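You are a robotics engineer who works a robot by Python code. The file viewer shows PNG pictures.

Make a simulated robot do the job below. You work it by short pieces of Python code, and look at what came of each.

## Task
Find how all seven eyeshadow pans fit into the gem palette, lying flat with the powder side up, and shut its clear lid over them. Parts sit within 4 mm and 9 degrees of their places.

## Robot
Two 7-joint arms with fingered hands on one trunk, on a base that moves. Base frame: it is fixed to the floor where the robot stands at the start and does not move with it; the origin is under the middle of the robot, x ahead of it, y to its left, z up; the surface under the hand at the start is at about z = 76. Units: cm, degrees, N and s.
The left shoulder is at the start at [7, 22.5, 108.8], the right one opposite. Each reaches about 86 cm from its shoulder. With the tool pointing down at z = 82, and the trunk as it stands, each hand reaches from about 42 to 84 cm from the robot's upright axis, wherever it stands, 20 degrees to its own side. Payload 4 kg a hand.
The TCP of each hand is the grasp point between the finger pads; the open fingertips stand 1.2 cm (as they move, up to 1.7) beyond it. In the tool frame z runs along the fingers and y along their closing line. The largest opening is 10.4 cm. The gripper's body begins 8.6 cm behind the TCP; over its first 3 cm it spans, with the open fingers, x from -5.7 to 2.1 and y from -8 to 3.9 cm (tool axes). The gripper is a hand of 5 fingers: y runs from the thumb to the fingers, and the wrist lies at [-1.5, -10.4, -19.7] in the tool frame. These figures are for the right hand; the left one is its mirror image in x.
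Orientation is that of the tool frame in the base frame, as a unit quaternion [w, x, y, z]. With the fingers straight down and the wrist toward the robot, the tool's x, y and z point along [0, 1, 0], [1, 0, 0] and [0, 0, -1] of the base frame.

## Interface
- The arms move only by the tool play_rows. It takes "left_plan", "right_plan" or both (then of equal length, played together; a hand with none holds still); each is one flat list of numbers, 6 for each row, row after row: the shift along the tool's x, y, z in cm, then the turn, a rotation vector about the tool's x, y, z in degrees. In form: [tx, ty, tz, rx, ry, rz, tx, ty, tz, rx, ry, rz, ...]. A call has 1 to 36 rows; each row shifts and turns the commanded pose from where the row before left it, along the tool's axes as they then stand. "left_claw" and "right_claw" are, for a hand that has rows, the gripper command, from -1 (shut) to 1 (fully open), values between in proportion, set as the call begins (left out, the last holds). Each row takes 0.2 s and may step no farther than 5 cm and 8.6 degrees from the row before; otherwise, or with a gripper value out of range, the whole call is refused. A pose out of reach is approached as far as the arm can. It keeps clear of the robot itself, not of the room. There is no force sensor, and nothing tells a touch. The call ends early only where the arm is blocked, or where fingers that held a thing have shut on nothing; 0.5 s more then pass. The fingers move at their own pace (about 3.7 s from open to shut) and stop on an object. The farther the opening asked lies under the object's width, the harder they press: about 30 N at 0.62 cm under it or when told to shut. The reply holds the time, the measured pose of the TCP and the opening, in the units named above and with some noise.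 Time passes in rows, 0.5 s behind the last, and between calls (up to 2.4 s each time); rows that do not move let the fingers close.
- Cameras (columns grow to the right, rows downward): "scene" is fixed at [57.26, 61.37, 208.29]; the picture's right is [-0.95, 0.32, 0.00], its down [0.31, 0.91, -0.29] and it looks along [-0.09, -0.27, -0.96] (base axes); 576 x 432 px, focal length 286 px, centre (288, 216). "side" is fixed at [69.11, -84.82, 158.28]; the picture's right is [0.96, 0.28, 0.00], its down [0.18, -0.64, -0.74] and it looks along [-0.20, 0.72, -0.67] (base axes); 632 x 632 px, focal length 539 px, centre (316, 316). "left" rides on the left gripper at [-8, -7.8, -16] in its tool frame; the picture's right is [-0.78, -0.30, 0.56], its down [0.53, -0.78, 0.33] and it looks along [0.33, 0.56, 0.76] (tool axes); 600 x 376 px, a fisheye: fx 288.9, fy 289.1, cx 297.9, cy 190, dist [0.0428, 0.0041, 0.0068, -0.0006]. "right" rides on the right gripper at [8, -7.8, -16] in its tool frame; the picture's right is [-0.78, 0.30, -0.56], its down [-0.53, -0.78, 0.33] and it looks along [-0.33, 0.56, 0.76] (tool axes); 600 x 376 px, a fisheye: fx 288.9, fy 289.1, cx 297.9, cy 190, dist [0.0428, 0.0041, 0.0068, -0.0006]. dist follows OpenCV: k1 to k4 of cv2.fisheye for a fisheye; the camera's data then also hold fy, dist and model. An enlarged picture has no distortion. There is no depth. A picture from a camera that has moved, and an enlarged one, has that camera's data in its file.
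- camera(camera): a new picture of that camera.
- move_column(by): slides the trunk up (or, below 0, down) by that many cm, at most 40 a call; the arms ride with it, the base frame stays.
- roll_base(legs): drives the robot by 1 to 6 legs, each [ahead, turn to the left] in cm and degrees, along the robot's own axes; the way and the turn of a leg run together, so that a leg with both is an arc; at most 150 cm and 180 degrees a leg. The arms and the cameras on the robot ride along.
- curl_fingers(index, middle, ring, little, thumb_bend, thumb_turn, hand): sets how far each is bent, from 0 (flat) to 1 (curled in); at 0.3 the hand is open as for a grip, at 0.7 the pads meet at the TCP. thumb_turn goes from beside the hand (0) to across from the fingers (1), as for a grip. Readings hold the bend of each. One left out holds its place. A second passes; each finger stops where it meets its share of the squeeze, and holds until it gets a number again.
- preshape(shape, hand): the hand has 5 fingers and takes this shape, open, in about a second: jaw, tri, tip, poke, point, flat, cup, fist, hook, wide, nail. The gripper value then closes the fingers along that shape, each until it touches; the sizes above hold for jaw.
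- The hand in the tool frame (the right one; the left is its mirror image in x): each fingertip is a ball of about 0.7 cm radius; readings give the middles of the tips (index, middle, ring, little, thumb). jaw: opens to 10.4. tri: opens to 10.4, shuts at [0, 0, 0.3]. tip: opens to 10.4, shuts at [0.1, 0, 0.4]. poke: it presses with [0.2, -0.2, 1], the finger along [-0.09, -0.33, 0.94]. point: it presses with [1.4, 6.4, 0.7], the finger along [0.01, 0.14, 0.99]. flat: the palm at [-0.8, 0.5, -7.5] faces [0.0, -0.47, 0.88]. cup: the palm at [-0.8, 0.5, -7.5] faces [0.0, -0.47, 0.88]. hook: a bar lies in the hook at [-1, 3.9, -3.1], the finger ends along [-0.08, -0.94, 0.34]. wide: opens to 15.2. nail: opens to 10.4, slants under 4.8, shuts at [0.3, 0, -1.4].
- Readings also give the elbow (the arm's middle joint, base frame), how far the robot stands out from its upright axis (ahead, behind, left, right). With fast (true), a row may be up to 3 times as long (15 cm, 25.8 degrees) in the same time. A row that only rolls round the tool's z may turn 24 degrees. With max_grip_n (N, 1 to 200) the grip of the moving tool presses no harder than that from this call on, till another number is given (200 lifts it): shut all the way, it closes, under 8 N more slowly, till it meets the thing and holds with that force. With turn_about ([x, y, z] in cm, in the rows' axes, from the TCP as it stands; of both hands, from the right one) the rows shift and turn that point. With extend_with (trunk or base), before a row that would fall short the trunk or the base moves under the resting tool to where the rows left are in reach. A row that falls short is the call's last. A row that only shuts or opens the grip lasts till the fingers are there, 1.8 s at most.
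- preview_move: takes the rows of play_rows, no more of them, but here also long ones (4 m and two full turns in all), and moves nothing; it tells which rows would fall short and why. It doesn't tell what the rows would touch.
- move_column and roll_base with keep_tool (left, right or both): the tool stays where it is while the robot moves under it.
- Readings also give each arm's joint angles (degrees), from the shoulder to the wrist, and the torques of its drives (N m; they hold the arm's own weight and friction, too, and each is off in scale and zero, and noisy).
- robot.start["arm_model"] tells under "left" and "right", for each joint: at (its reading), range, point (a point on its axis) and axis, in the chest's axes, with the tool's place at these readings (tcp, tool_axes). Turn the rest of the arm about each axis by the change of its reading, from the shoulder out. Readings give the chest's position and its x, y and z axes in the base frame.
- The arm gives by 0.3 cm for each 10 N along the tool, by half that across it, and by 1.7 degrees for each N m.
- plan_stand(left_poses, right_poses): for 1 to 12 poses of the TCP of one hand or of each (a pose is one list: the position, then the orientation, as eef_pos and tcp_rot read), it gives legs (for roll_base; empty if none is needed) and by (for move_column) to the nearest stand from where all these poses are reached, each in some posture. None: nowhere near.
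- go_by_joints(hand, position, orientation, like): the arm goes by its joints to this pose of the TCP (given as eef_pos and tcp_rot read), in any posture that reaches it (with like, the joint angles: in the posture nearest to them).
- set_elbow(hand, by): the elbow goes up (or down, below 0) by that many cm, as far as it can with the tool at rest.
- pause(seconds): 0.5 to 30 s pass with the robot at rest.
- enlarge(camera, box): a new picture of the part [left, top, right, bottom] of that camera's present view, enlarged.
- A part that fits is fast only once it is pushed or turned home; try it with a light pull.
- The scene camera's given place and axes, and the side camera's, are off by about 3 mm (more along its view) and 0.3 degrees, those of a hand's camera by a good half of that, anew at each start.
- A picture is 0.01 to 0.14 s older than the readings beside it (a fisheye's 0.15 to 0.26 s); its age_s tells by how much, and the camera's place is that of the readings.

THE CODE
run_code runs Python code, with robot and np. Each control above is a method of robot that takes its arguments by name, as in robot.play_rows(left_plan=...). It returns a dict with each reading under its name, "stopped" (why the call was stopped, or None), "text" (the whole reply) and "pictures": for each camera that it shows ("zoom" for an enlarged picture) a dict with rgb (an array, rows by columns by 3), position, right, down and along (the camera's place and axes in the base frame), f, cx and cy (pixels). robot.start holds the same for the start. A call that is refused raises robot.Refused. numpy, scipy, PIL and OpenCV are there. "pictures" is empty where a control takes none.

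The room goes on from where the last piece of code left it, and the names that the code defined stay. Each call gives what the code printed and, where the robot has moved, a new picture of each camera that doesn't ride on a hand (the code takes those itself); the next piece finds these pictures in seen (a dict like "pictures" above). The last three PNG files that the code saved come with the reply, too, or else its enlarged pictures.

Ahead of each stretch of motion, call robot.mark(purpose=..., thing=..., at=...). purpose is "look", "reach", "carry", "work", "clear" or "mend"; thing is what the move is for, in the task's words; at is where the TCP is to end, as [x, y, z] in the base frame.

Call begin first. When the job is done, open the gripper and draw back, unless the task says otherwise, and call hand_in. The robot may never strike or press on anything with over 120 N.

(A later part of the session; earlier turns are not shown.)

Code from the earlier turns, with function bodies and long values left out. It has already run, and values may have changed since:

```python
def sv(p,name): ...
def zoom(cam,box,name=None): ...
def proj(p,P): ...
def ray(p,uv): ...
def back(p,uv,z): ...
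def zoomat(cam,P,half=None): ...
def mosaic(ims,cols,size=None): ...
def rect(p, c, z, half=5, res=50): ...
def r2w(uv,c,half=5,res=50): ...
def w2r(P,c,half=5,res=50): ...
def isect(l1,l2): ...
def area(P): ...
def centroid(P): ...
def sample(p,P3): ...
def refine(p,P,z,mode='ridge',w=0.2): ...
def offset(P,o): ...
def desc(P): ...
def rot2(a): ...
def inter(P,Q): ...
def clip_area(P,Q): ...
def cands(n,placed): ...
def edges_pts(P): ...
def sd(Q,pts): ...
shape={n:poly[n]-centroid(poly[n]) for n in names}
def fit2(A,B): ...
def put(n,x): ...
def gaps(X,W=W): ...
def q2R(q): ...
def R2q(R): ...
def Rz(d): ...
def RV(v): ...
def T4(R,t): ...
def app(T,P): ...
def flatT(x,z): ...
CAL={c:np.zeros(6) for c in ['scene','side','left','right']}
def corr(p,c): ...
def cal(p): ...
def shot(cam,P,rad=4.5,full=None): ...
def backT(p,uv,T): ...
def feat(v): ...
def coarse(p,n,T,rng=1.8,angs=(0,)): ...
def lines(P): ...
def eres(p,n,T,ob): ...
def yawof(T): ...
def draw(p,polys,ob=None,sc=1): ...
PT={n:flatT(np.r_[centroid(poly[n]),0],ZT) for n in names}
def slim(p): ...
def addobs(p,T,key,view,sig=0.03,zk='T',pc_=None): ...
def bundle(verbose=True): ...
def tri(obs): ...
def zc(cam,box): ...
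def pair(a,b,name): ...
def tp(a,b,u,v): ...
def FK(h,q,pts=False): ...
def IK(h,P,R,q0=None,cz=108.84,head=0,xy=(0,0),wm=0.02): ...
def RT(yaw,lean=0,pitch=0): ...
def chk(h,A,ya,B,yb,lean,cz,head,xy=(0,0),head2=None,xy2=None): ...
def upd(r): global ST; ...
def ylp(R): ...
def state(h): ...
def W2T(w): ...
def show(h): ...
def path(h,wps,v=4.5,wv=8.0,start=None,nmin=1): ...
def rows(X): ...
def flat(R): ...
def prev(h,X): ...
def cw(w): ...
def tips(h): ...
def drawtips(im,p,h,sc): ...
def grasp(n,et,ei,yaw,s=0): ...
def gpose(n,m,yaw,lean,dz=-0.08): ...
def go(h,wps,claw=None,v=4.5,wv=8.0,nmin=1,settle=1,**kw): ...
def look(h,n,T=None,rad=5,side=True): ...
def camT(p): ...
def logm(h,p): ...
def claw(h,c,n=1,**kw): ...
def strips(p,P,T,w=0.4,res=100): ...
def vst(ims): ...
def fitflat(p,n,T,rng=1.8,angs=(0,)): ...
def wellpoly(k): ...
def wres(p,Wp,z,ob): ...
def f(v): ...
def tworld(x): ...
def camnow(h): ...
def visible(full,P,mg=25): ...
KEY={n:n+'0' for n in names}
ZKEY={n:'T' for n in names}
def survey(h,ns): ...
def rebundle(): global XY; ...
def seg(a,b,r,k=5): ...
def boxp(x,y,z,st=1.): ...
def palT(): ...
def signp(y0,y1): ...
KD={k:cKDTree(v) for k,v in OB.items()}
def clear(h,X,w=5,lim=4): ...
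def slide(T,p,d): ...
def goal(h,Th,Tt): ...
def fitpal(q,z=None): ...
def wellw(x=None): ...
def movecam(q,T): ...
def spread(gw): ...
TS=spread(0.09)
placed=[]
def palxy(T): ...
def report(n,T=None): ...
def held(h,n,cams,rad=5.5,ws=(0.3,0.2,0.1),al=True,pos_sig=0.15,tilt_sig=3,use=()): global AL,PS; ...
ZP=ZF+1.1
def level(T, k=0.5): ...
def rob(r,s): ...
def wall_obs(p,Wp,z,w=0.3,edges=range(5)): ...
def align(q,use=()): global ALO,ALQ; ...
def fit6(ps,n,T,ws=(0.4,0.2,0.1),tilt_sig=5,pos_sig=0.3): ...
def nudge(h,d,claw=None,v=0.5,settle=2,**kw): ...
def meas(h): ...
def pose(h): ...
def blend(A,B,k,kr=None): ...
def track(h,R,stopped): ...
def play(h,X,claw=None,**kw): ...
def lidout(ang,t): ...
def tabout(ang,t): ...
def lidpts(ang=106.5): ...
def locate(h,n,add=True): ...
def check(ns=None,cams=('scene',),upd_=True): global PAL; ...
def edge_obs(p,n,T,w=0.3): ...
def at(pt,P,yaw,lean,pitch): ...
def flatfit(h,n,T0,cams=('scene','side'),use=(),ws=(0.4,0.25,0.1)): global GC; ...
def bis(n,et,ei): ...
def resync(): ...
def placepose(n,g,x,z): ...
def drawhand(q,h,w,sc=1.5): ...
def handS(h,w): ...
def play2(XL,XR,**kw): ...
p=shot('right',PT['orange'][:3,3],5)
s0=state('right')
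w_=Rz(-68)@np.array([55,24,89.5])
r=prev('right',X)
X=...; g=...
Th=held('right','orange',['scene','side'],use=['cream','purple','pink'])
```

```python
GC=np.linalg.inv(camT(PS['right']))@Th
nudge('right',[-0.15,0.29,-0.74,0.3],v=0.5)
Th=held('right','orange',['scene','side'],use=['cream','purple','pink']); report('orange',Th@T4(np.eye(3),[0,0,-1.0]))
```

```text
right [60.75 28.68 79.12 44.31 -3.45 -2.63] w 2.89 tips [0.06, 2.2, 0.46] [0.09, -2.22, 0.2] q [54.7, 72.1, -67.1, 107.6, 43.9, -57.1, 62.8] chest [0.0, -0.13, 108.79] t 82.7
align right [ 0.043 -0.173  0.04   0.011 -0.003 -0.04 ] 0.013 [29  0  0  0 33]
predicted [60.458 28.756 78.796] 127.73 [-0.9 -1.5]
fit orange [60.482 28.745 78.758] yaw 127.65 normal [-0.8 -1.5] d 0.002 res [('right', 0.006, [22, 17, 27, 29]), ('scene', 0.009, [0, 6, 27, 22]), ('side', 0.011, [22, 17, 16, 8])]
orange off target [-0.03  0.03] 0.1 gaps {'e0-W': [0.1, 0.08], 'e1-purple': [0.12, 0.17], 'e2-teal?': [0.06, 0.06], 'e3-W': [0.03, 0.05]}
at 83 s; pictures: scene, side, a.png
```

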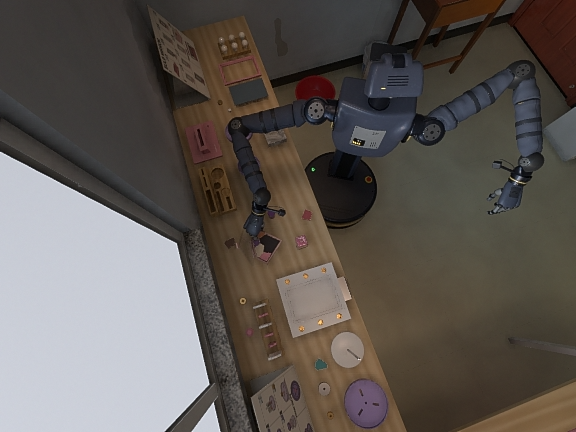

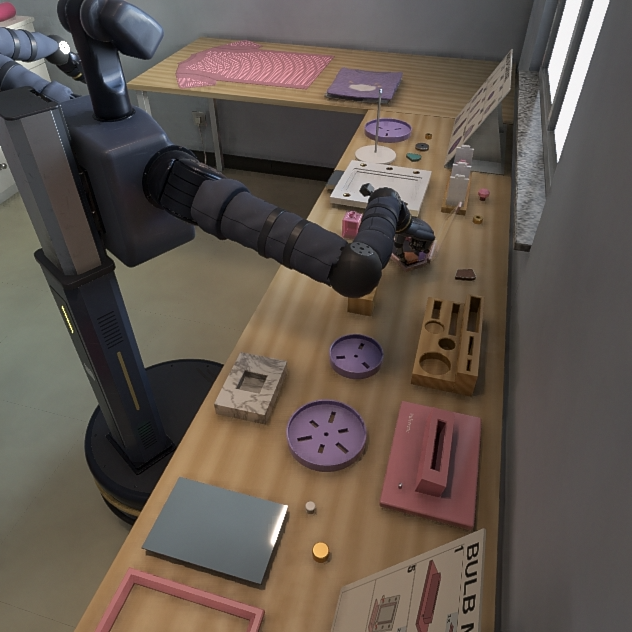

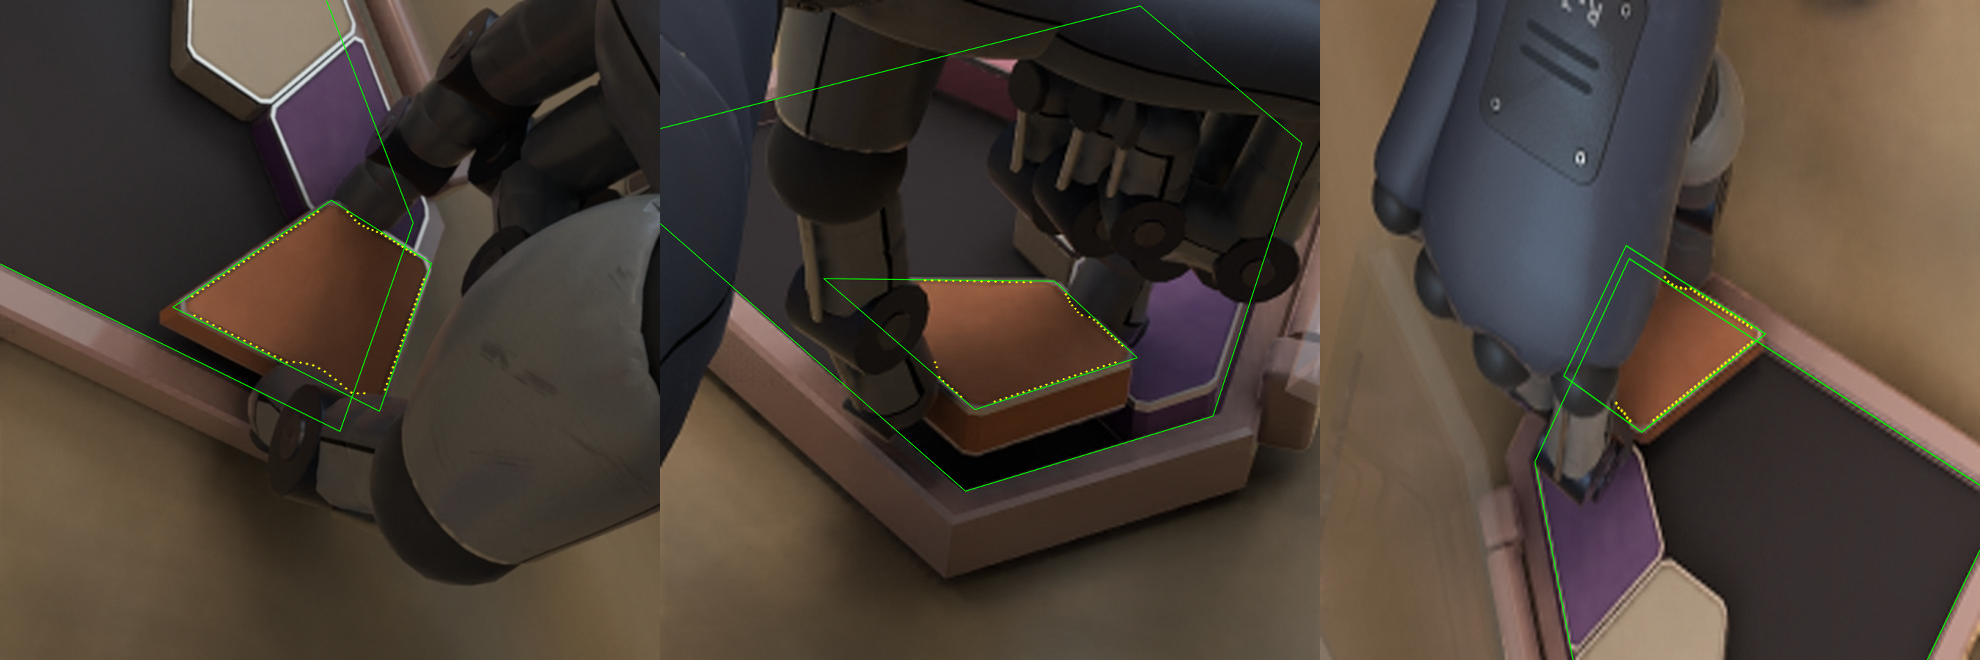

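```python
nudge('right',[0.06,-0.03,-0.08],settle=0)
robot.mark(purpose='clear',thing='orange eyeshadow pan',at=[59,26,84])
claw('right',cw(3.9))
Th=flatfit('right','orange',flatT(tworld(TS['orange']),ZP),use=['cream','purple','pink'])
```

```text
right [60.81 28.65 79.04 44.31 -3.45 -2.63] w 2.9 tips [0.06, 2.2, 0.46] [0.09, -2.22, 0.2] q [54.6, 72.1, -67.1, 107.5, 43.9, -57.0, 62.7] chest [-0.01, -0.13, 108.79] t 83.1
right [60.81 28.65 79.04 44.31 -3.45 -2.63] w 3.97 tips [0.05, 2.62, 0.36] [-0.03, -2.6, 0.21] q [54.6, 72.1, -67.1, 107.5, 43.9, -57.0, 62.7] chest [-0.01, -0.13, 108.78] t 84.2
align right [ 0.227 -0.29   0.01   0.057 -0.014 -0.119] 0.014 [21  2  0  0 23]
predicted [60.743 28.453 77.76 ] 127.39 [-0.  -0.1]
fit orange [59.868 29.553 77.738] yaw 127.92 normal [-0.2 -0.2] d -0.017 res [('right', 0.005, [0, 13, 0, 22]), ('scene', 0.01, [19, 13, 0, 24]), ('side', 0.018, [0, 13, 0, 1])]
orange off target [-0.7   0.78] 0.4 gaps {'e0-W': [1.09, 1.09], 'e1-purple': [0.06, 0.12], 'e2-teal?': [-0.85, -0.83], 'e3-W': [0.13, 0.17]}
at 84 s; pictures: scene, side, a.png
```

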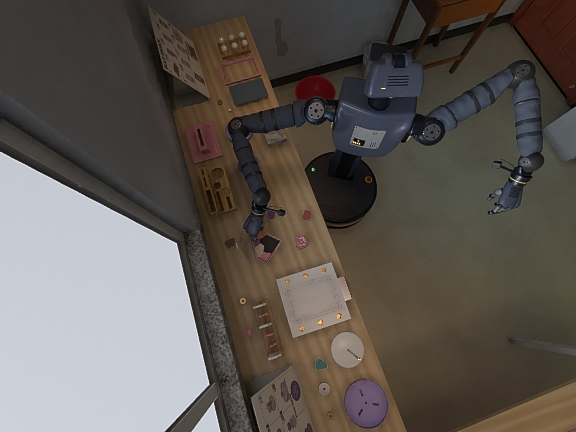

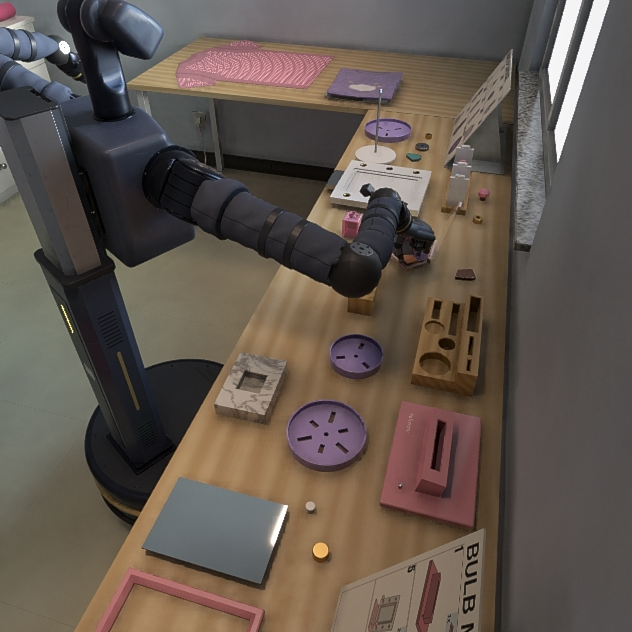

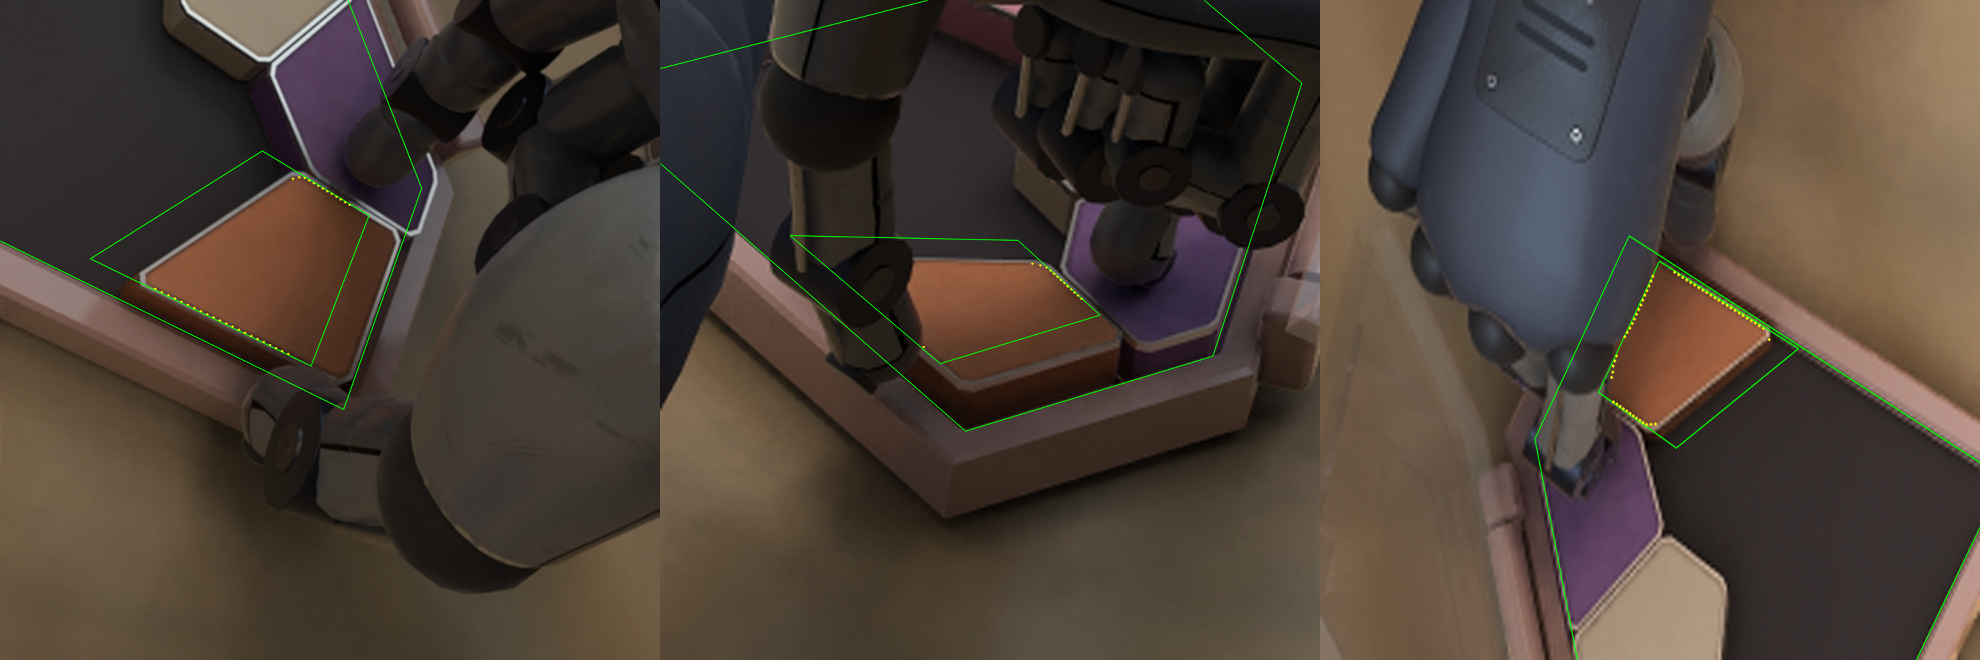

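```python
Th=flatfit('right','orange',T4(np.eye(3),[.45,-.45,0])@Th,use=['cream','purple','pink'],ws=(0.25,0.15,0.1))
```

```text
align right [ 0.227 -0.29   0.01   0.056 -0.013 -0.119] 0.015 [21  2  0  0 23]
predicted [60.535 28.813 77.743] 127.8 [-0.2 -0.3]
fit orange [60.389 29.008 77.756] yaw 127.9 normal [-0.2 -0.1] d 0.005 res [('right', 0.004, [22, 17, 27, 29]), ('scene', 0.015, [0, 11, 27, 26]), ('side', 0.005, [22, 17, 16, 8])]
orange off target [-0.15  0.26] 0.4 gaps {'e0-W': [0.34, 0.33], 'e1-purple': [0.04, 0.1], 'e2-teal?': [-0.2, -0.18], 'e3-W': [0.11, 0.15]}
at 84 s; pictures: a.png
```

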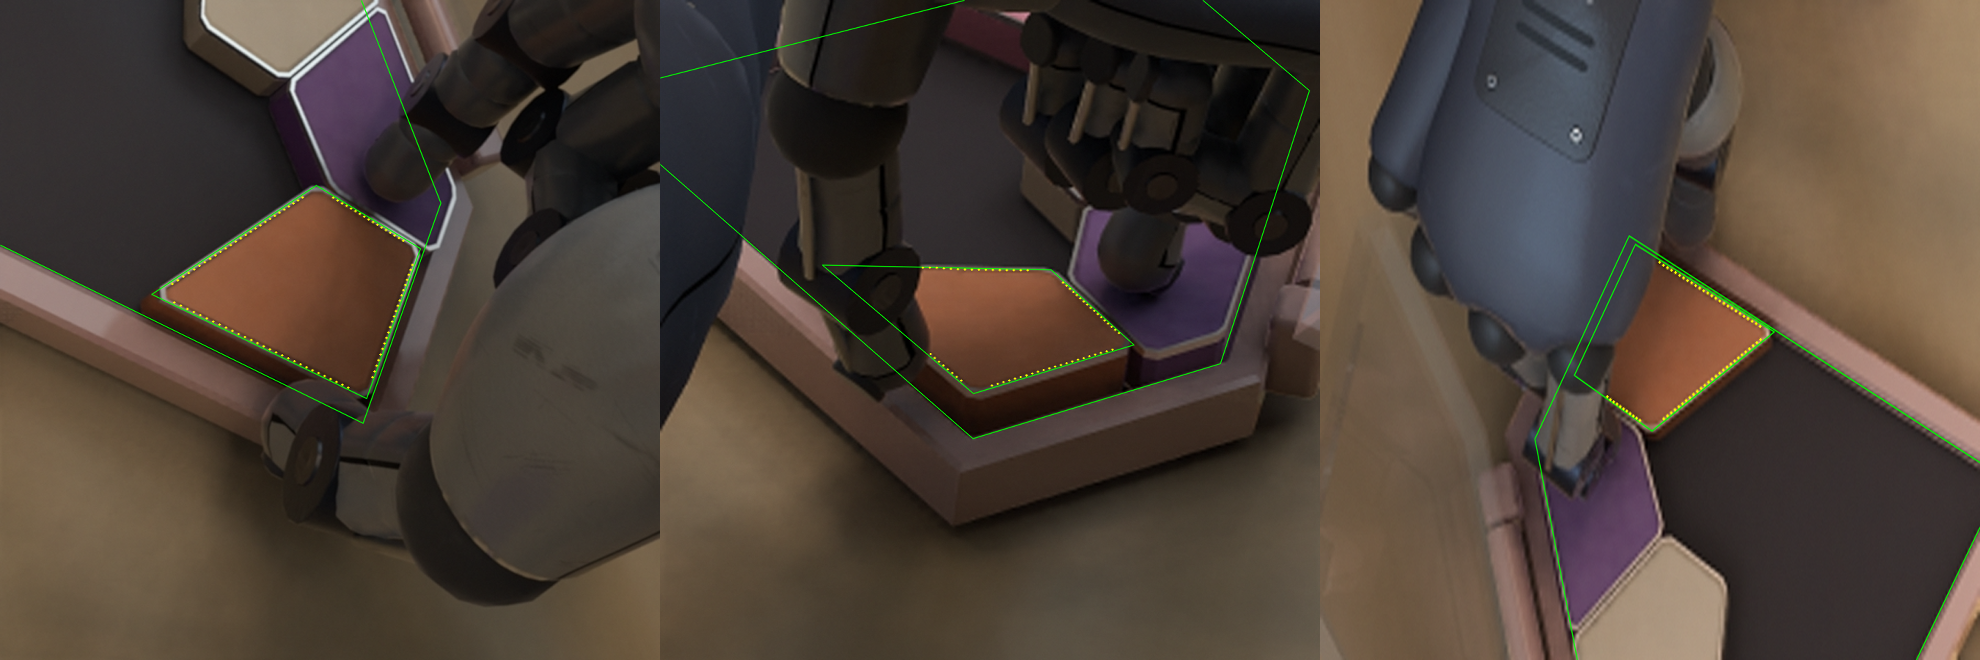

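```python
PT['orange']=flatT(np.r_[Th[:2,3],np.radians(yawof(Th))],ZP); KEY['orange']='orange1'; ZKEY['orange']='P'
def contact(n,e,du,r):
    Pw=app(PT[n],shape[n])[:,:2]; N,D=lines(Pw); c=centroid(Pw); t=(D[e]-N[e]@c)/(N[e]@du); cp=c+t*du
    a,b=Pw[e],Pw[(e+1)%len(Pw)]; l=np.linalg.norm(b-a); k=(cp-a)@(b-a)/l; print('contact at',round(k,2),'of',round(l,2))
    return a+(b-a)/l*np.clip(k,.45,l-.45)+N[e]*(r+0.04)
dv=np.array([0.14,-0.34]); du=dv/np.linalg.norm(dv); b0=np.r_[contact('orange',2,du,0.66),77.76]
IX=np.array([0,2.62,0.4]); i0=app(pose('right'),IX); s0=state('right'); pre=b0-np.r_[du*.4,0]
wps=[at(IX,i0+[-.5,.2,.5],52,-2,0),at(IX,pre+[0,0,1.1],84,7,9),at(IX,pre+[0,0,.05],85,7,10)]
X=path('right',wps,v=1.2); X2=path('right',[at(IX,b0+np.r_[dv,0],85,7,10)],v=0.25,start=X[-1]); X=np.vstack([X,X2[1:]]); clear('right',X,3.9)
print(np.array([np.r_[app(W2T(x),IX),app(W2T(x),[0,-2.7,.4])] for x in X]).round(2)); r=prev('right',X)
```

```text
contact at 1.45 of 3.88
clearance {'lid': (0.8, 0, [-4.0, 2.0, -4.0])}
[[62.69 30.5  78.76 58.87 26.8  78.52]
 [62.5  30.58 79.03 58.89 26.68 78.88]
 [62.1  30.74 79.24 58.91 26.47 79.28]
 [61.5  30.94 79.15 58.9  26.3  79.38]
 [60.86 31.13 79.07 58.87 26.21 79.46]
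 [60.2  31.29 78.99 58.84 26.18 79.55]
 [59.58 31.41 78.89 58.84 26.2  79.66]
 [59.49 31.42 78.22 58.91 26.21 79.11]
 [59.51 31.42 77.81 58.94 26.21 78.73]
 [59.55 31.33 77.8  58.98 26.12 78.72]
 [59.62 31.16 77.79 59.05 25.95 78.71]
 [59.71 30.93 77.78 59.14 25.73 78.69]
 [59.77 30.79 77.77 59.2  25.58 78.68]
 [59.8  30.71 77.76 59.23 25.5  78.68]]
every row is in reach
right fingertips at the last pose, as now bent (base frame): [[59.8, 30.7, 77.7], [59.6, 28.9, 84.3], [61.2, 28.8, 85.3], [62.3, 28.7, 85.9], [59.2, 25.6, 78.8]]
at 84 s; pictures: scene, side
```

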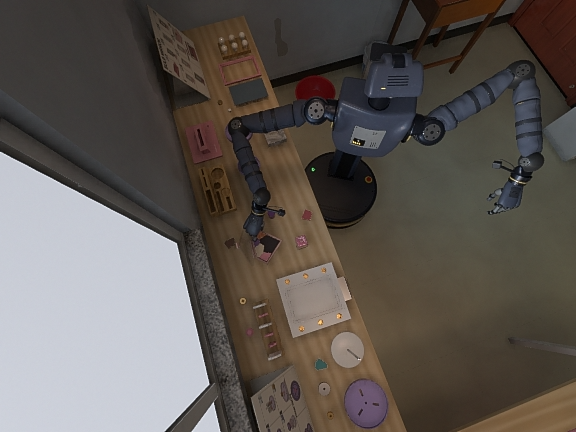

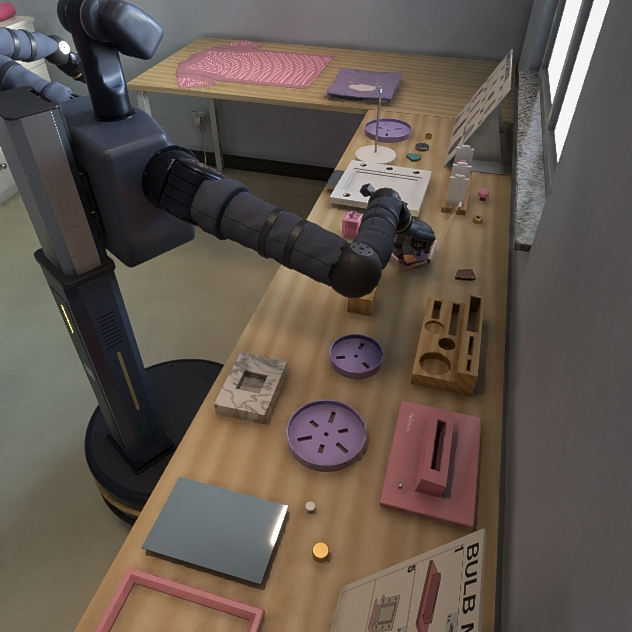

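```python
robot.mark(purpose='work',thing='orange eyeshadow pan',at=X[-1][:3].tolist())
X=path('right',wps,v=1.2); X2=path('right',[at(IX,b0+np.r_[dv*.6,0],85,7,10)],v=0.25,start=X[-1]); X=np.vstack([X,X2[1:],X2[-1:]])
play('right',X)
Th=flatfit('right','orange',T4(np.eye(3),np.r_[dv*.6,0])@PT['orange'],use=['cream','purple','pink'],ws=(0.25,0.15,0.1))
```

```text
right [59.37 28.36 78.6  84.97  6.92  9.86] w 3.9 tips [-0.06, 2.76, 0.45] [0.04, -2.62, 0.33] q [62.4, 68.2, -70.9, 98.6, 69.7, -58.1, 5.5] chest [-0.07, -0.04, 108.88] t 87.1
align right [ 0.237 -0.027  0.063  0.053 -0.024 -0.004] 0.011 [22  1  1  0 22]
predicted [60.709 28.776 77.814] 127.9 [-0.  -0.1]
fit orange [60.474 28.865 77.769] yaw 127.85 normal [0.1 0.1] d 0.003 res [('right', 0.005, [18, 11, 27, 29]), ('side', 0.005, [22, 17, 14, 10])]
orange off target [-0.06  0.12] 0.3 gaps {'e0-W': [0.18, 0.17], 'e1-purple': [0.07, 0.13], 'e2-teal?': [-0.04, -0.03], 'e3-W': [0.07, 0.11]}
at 87 s; pictures: scene, side, a.png
```

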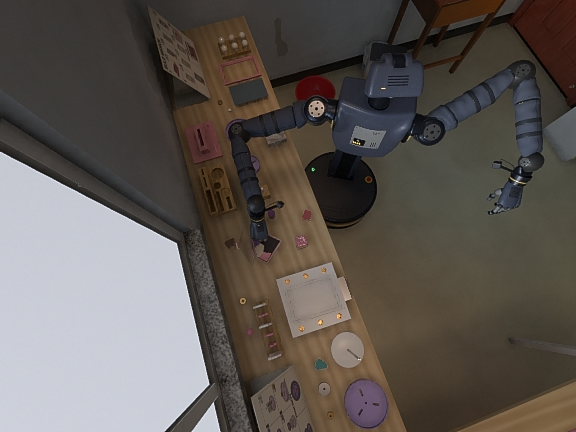

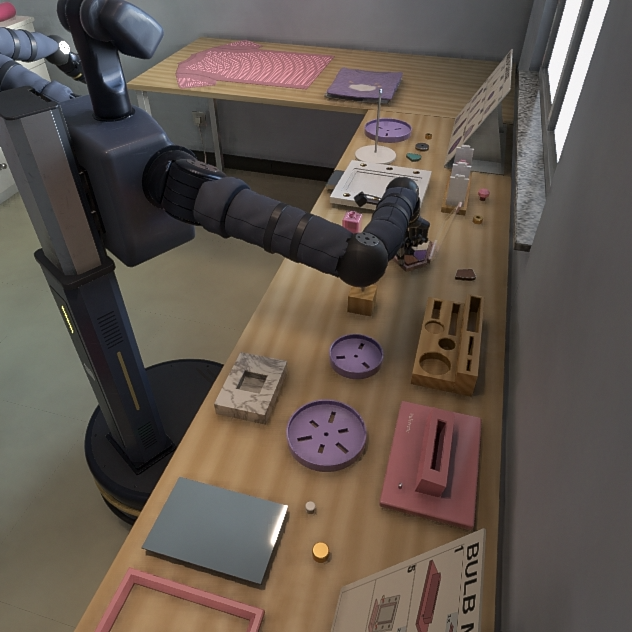

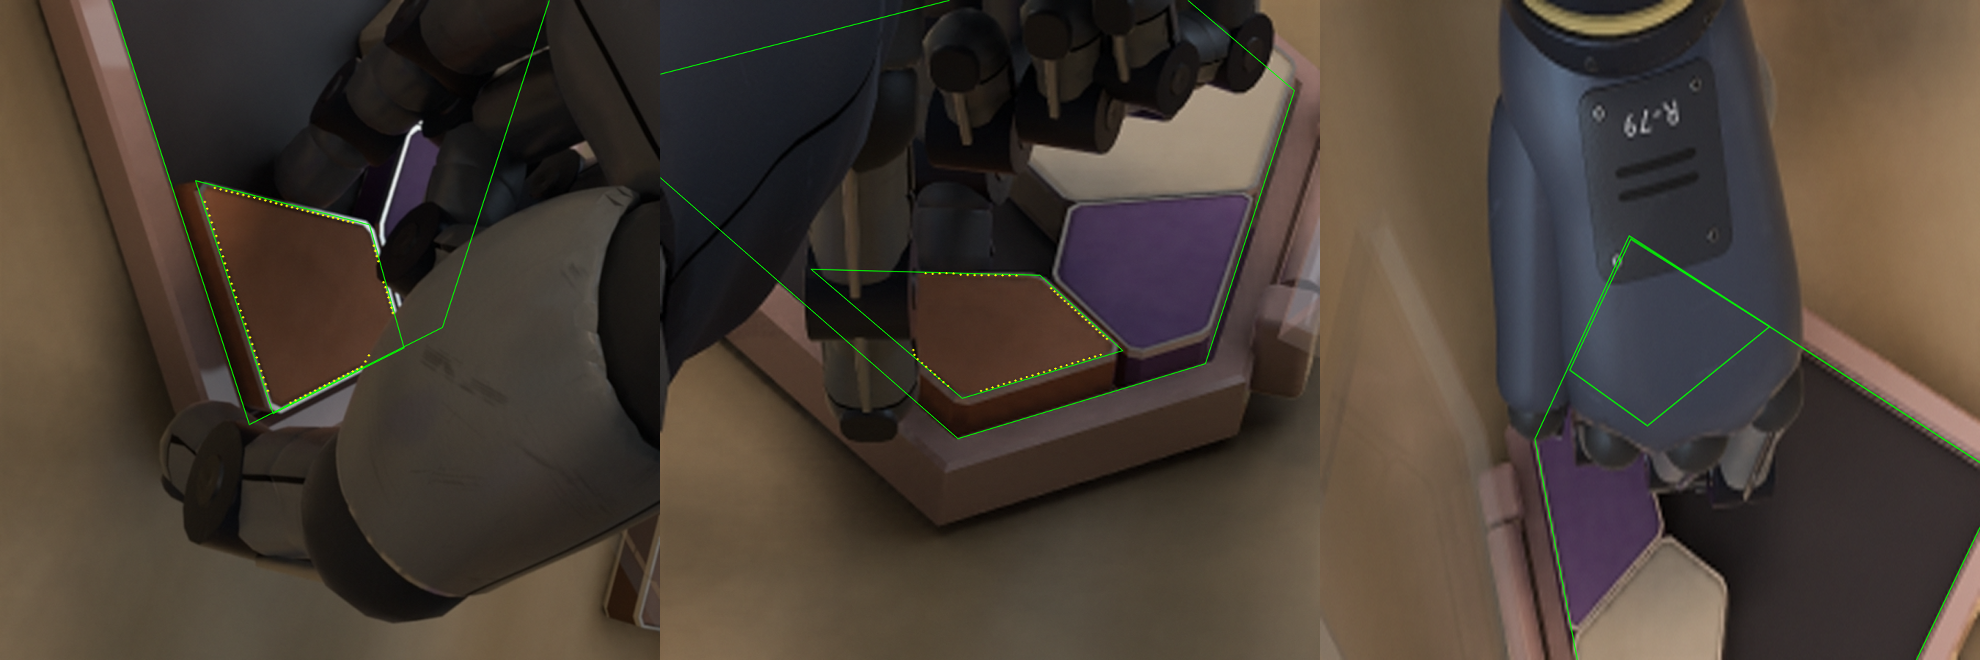

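```python
nudge('right',[0.06,-0.2,0],v=0.2,settle=1)
CAL['right']=CAL['right']+[0.17,0.0,0,0,0,0]
Th=flatfit('right','orange',T4(np.eye(3),[.06,-.18,0])@Th,cams=['side'],use=['cream','purple','pink'],ws=(0.2,0.1))
placed.append('orange'); PT['orange']=flatT(np.r_[Th[:2,3],np.radians(yawof(Th))],ZP)
yb=bis('brown',1,4); mb,wb=grasp('brown',1,4,yb,0.0)
g=gpose('brown',mb,yb,7,0.02); s0=state('right')
X=path('right',[s0+[-.1,.4,1.3,0,0,0],[59,24,84,88,7,4],[66,17.5,87,95,5,0],[74,22.5,85,102,5,0],g+[0,-.2,2.2,0,0,0]],v=3.5); clear('right',X,4.8); prev('right',np.vstack([X,g]))
```

```text
right [59.43 28.16 78.6  84.97  6.92  9.86] w 4.0 tips [-0.06, 2.76, 0.45] [0.04, -2.62, 0.33] q [62.3, 68.5, -70.9, 98.8, 69.8, -58.0, 5.4] chest [-0.06, -0.04, 108.88] t 88.0
align right [ 0.109 -0.14  -0.039  0.049 -0.024 -0.019] 0.009 [21  0  0  0 22]
predicted [60.641 28.545 77.726] 127.83 [0.  0.1]
fit orange [60.507 28.739 77.754] yaw 128.21 normal [-0.2  0.3] d 0.003 res [('right', 0.006, [18, 11, 27, 29]), ('side', 0.006, [22, 17, 15, 11])]
orange off target [-0.02 -0.  ] 0.7 gaps {'e0-W': [0.05, 0.06], 'e1-purple': [0.12, 0.19], 'e2-teal?': [0.09, 0.12], 'e3-W': [-0.01, 0.05]}
 edge 1 at 2.9 of 4.06 off normal 6.6
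 edge 4 at 1.86 of 3.74 off normal 6.6
 width 3.46 mid [-0.01  0.04]
clearance {'lid': (2.2, 13, [1.0, 3.0, -8.0]), 'sill': (3.0, 13, [-2.0, -6.0, -14.0])}
every row is in reach
right fingertips at the last pose, as now bent (base frame): [[74.4, 30.6, 76.8], [75.4, 27.6, 82.0], [76.9, 27.7, 83.0], [78.0, 27.9, 83.8], [75.6, 25.3, 76.9]]
at 88 s; pictures: scene, side, a.png
```

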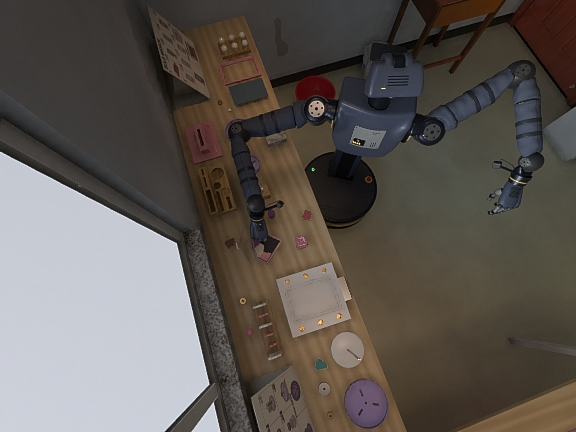

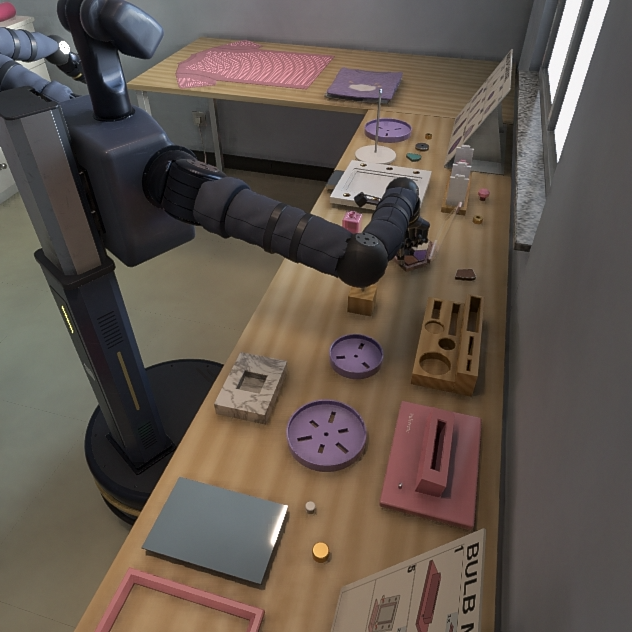

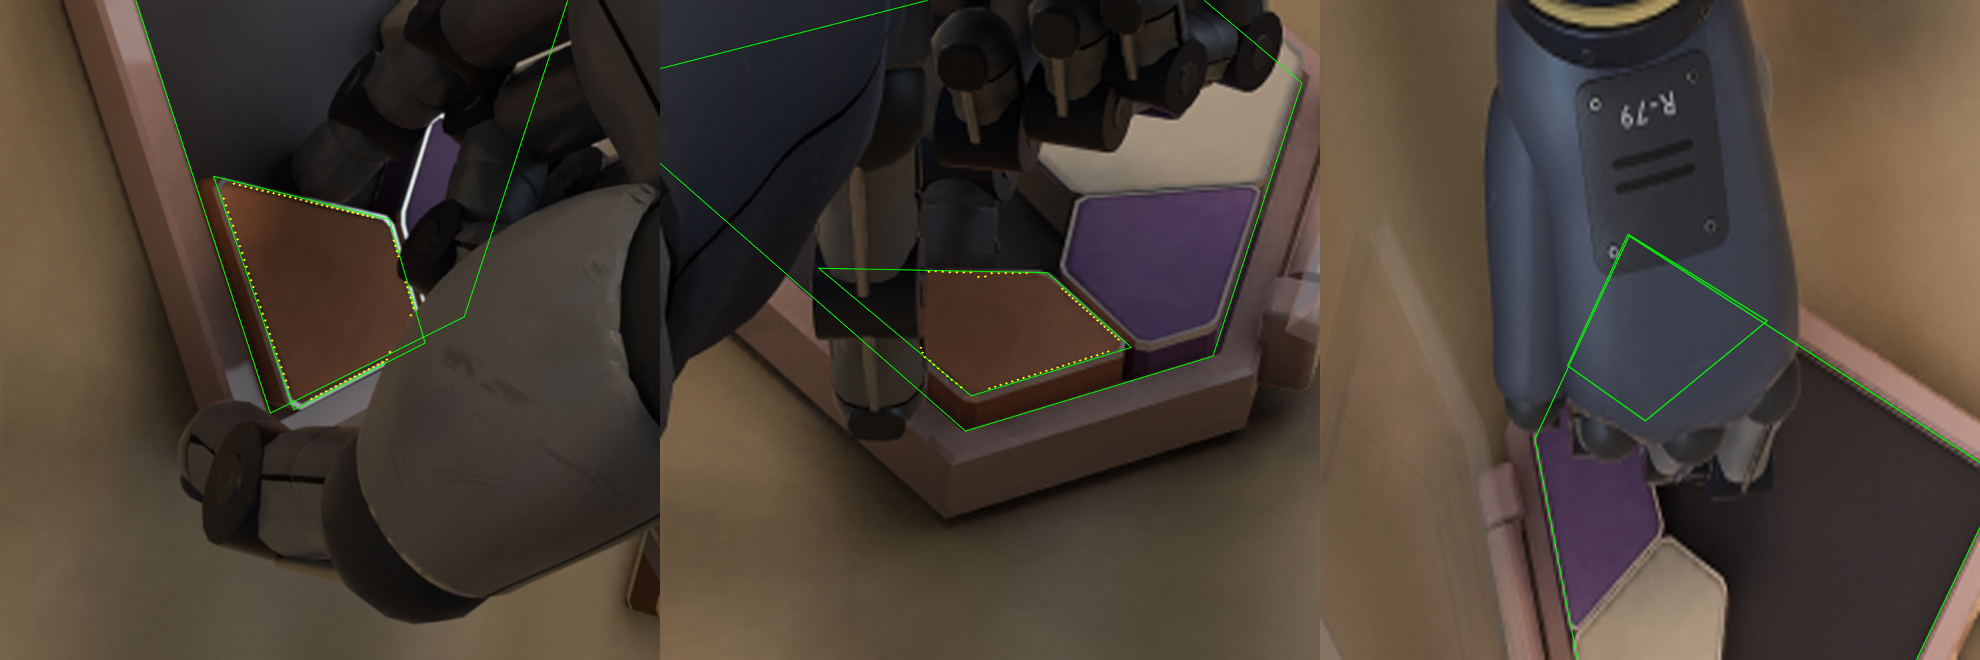

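```python
robot.mark(purpose='reach',thing='brown eyeshadow pan',at=g[:3].tolist())
print(X[:3].round(2))
play('right',np.vstack([X,X[-1:],X[-1:]]),cw(4.8))
T=locate('right','brown',False); p,s=look('right','brown',rad=6); check()
```

```text
[[59.43 28.16 78.6  84.97  6.92  9.86]
 [59.33 28.56 79.81 84.97  6.92  9.86]
 [59.15 27.24 81.92 85.78  6.95  7.96]]
right [ 74.97  27.75  79.38 103.91   6.98  -0.02] w 4.78 tips [0.06, 3.15, 0.4] [0.0, -3.22, 0.31] q [65.7, 60.8, -65.9, 53.3, 108.8, -60.0, -65.4] chest [0.05, 0.11, 108.71] t 91.1
right brown [-0.152  0.178] 0.24 (0.022, 0.004, [21, 28, 8, 22, 26], 105)
pal scene [64.64  34.094] -2.64 [21  0  0  1 31] 71
scene cream [0.001 0.   ] 0.1 (0.037, 0.009, [27, 2, 15, 17, 13, 22], 101)
scene purple [-0.011  0.031] 0.0 (0.052, 0.005, [15, 17, 10, 29, 22], 93)
scene pink [-0. -0.] -0.0 (0.045, 0.006, [26, 20, 27, 30], 103)
scene orange [-0.001 -0.057] -0.1 (0.05, 0.003, [22, 17, 27, 29], 95)
at 91 s; pictures: scene, side, a.png, c.png
```

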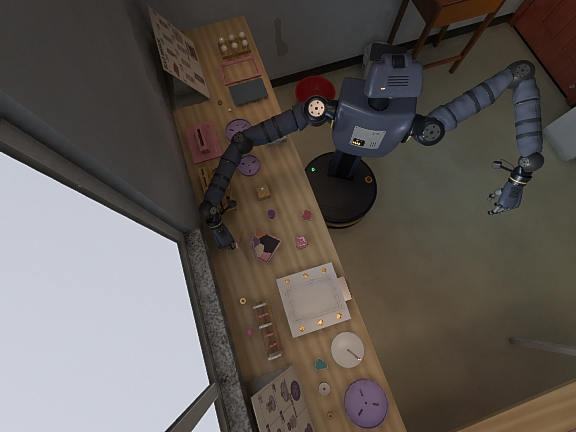

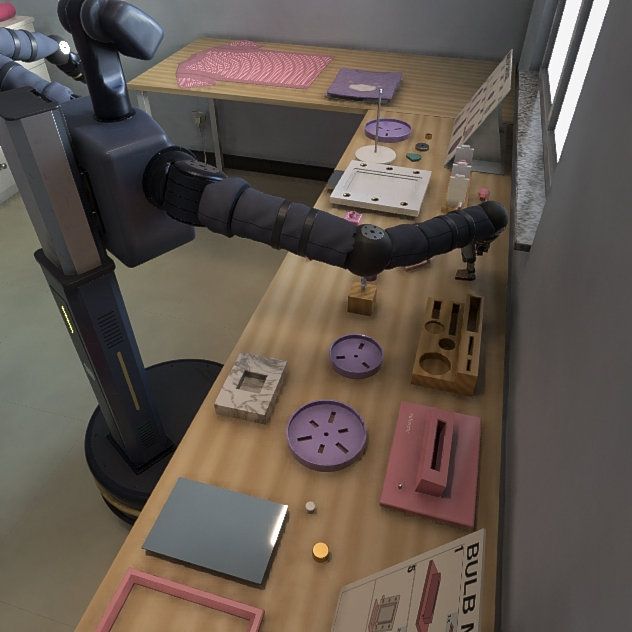

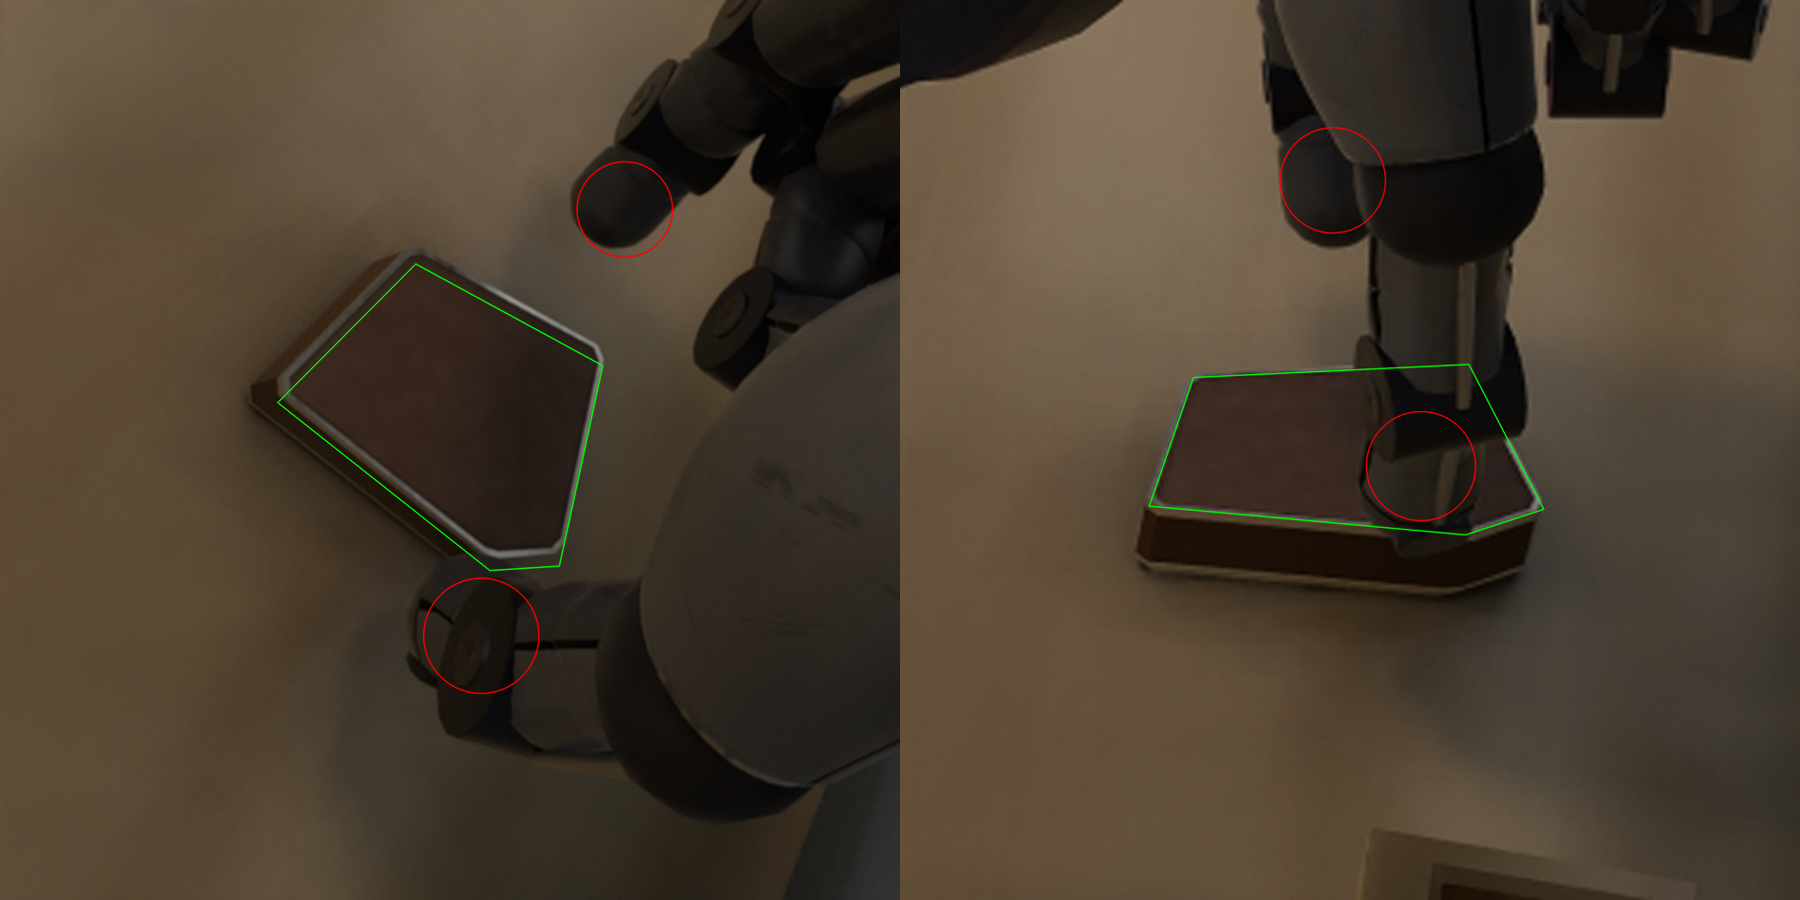

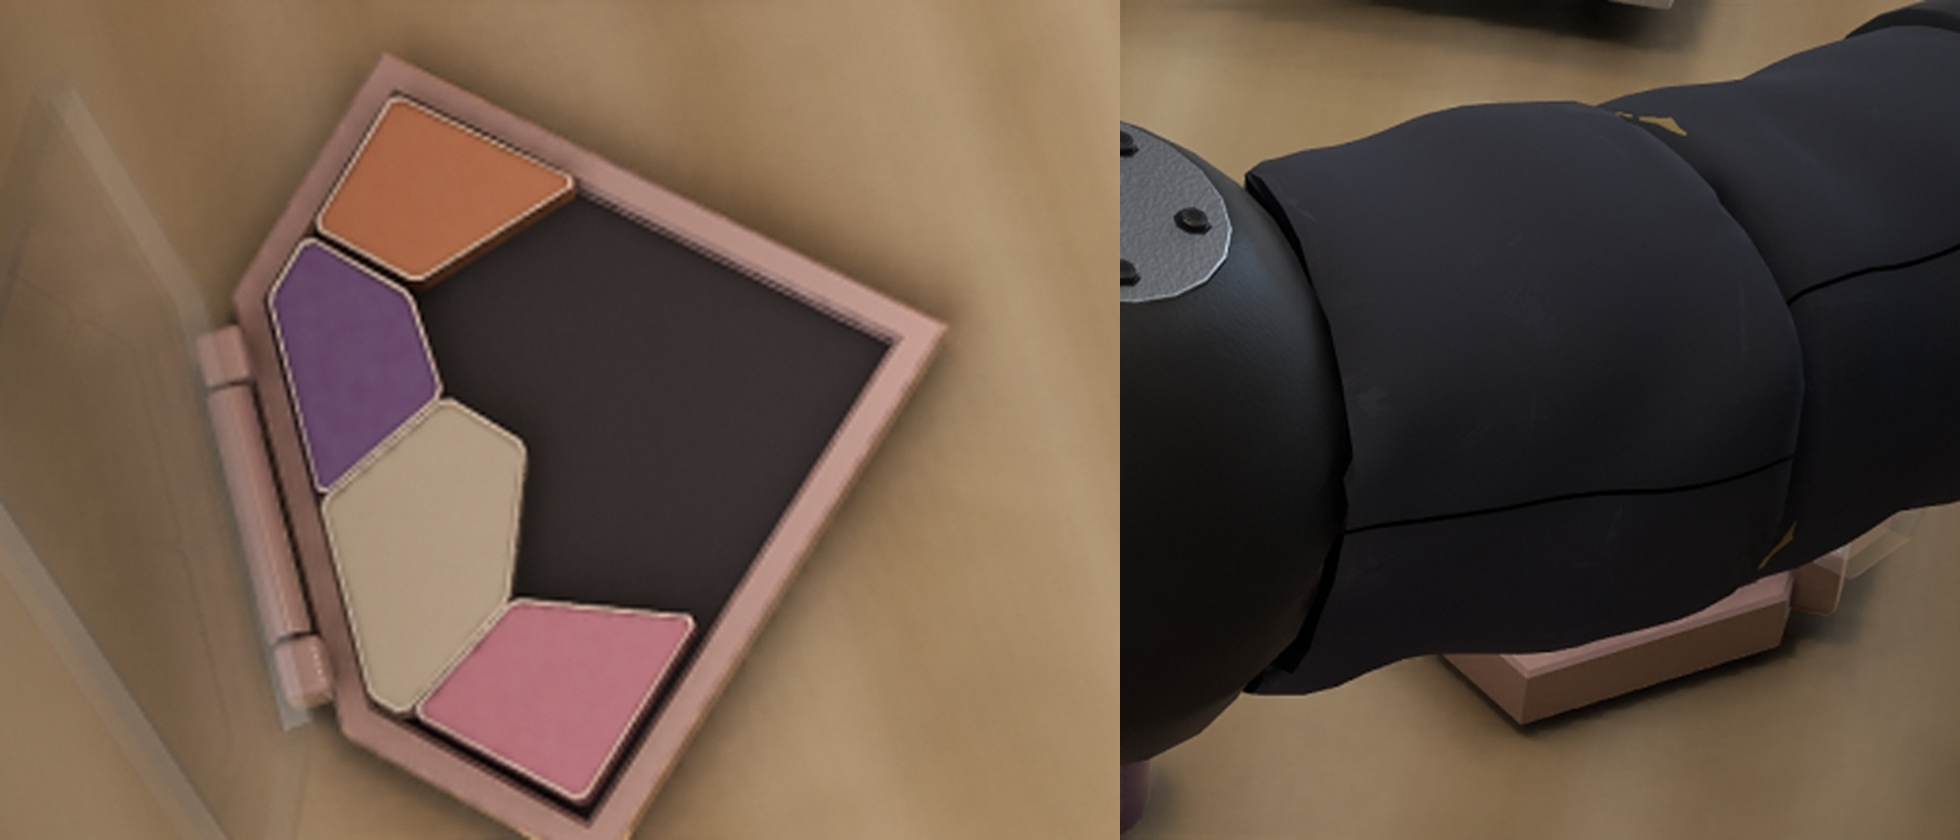

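```python
go('right',[g+[0,0.03,0.03,0,0,0]],v=1.2,settle=0)
claw('right',-1,max_grip_n=8)
p,s=look('right','brown'); Th,obs=fit6([cal(p)],'brown',PT['brown'],pos_sig=0.05); GC=np.linalg.inv(camT(cal(p)))@Th
d55=np.array([np.cos(np.radians(54)),np.sin(np.radians(54)),0]); xd=tworld(TS['brown'])-2.35*d55; report('brown',flatT(xd,ZP))
g=goal('right',PT['brown'],flatT(xd,ZP)); print(g); s0=state('right')
X=path('right',[s0+[0,-.1,1.6,0,0,0],[74,22.5,84,102,6,0],[66,18,86,92,6,0],[58.5,25,85,72,7,0],g+[-.2,-1,3.5,1,0,0],g+[0,0,1.6,0,0,0]],v=3.2); clear('right',X,3.6); prev('right',np.vstack([X,g]))
G_=np.linalg.inv(pose('right'))@PT['brown']; print(min(KD['lid'].query(app(W2T(x)@G_,edges_pts(shape['brown']))-[0,0,1])[0].min() for x in X))
```

```text
right [ 74.92  28.01  77.28 103.85   7.     0.  ] w 4.78 tips [0.06, 3.15, 0.4] [0.0, -3.22, 0.31] q [63.5, 59.4, -65.4, 51.6, 109.2, -58.3, -67.1] chest [0.05, 0.12, 108.71] t 92.3
right [ 74.92  28.01  77.28 103.85   7.     0.  ] w 3.1 tips [0.1, 2.07, 0.4] [-0.04, -2.27, 0.27] q [63.5, 59.5, -65.4, 51.7, 109.2, -58.3, -67.0] chest [0.05, 0.12, 108.71] t 93.8
fit brown [74.935 28.191 76.84 ] yaw 0.91 normal [0.1 0.4] d -0.009 res [('right', 0.006, [21, 23, 0, 22, 24])]
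brown off target [-1.29 -1.96] 0.0 gaps {'e0-W': [0.66, 0.64], 'e1-red?': [-2.26, -2.25], 'e2-teal?': [-1.84, -1.86], 'e3-cream': [0.71, 0.71], 'e4-pink': [2.21, 2.16]}
[57.3365767  34.98872613 78.2038934  58.70592263  7.         -0.        ]
clearance {'lid': (2.3, 1, [0.0, 2.0, -9.0]), 'sill': (2.7, 0, [-2.0, -6.0, -14.0])}
every row is in reach
right fingertips at the last pose, as now bent (base frame): [[58.4, 36.8, 77.7], [57.3, 34.7, 83.3], [58.5, 33.5, 84.4], [59.3, 32.9, 85.1], [56.2, 33.0, 77.8]]
4.781845523776289
at 94 s; pictures: scene, side, a.png
```

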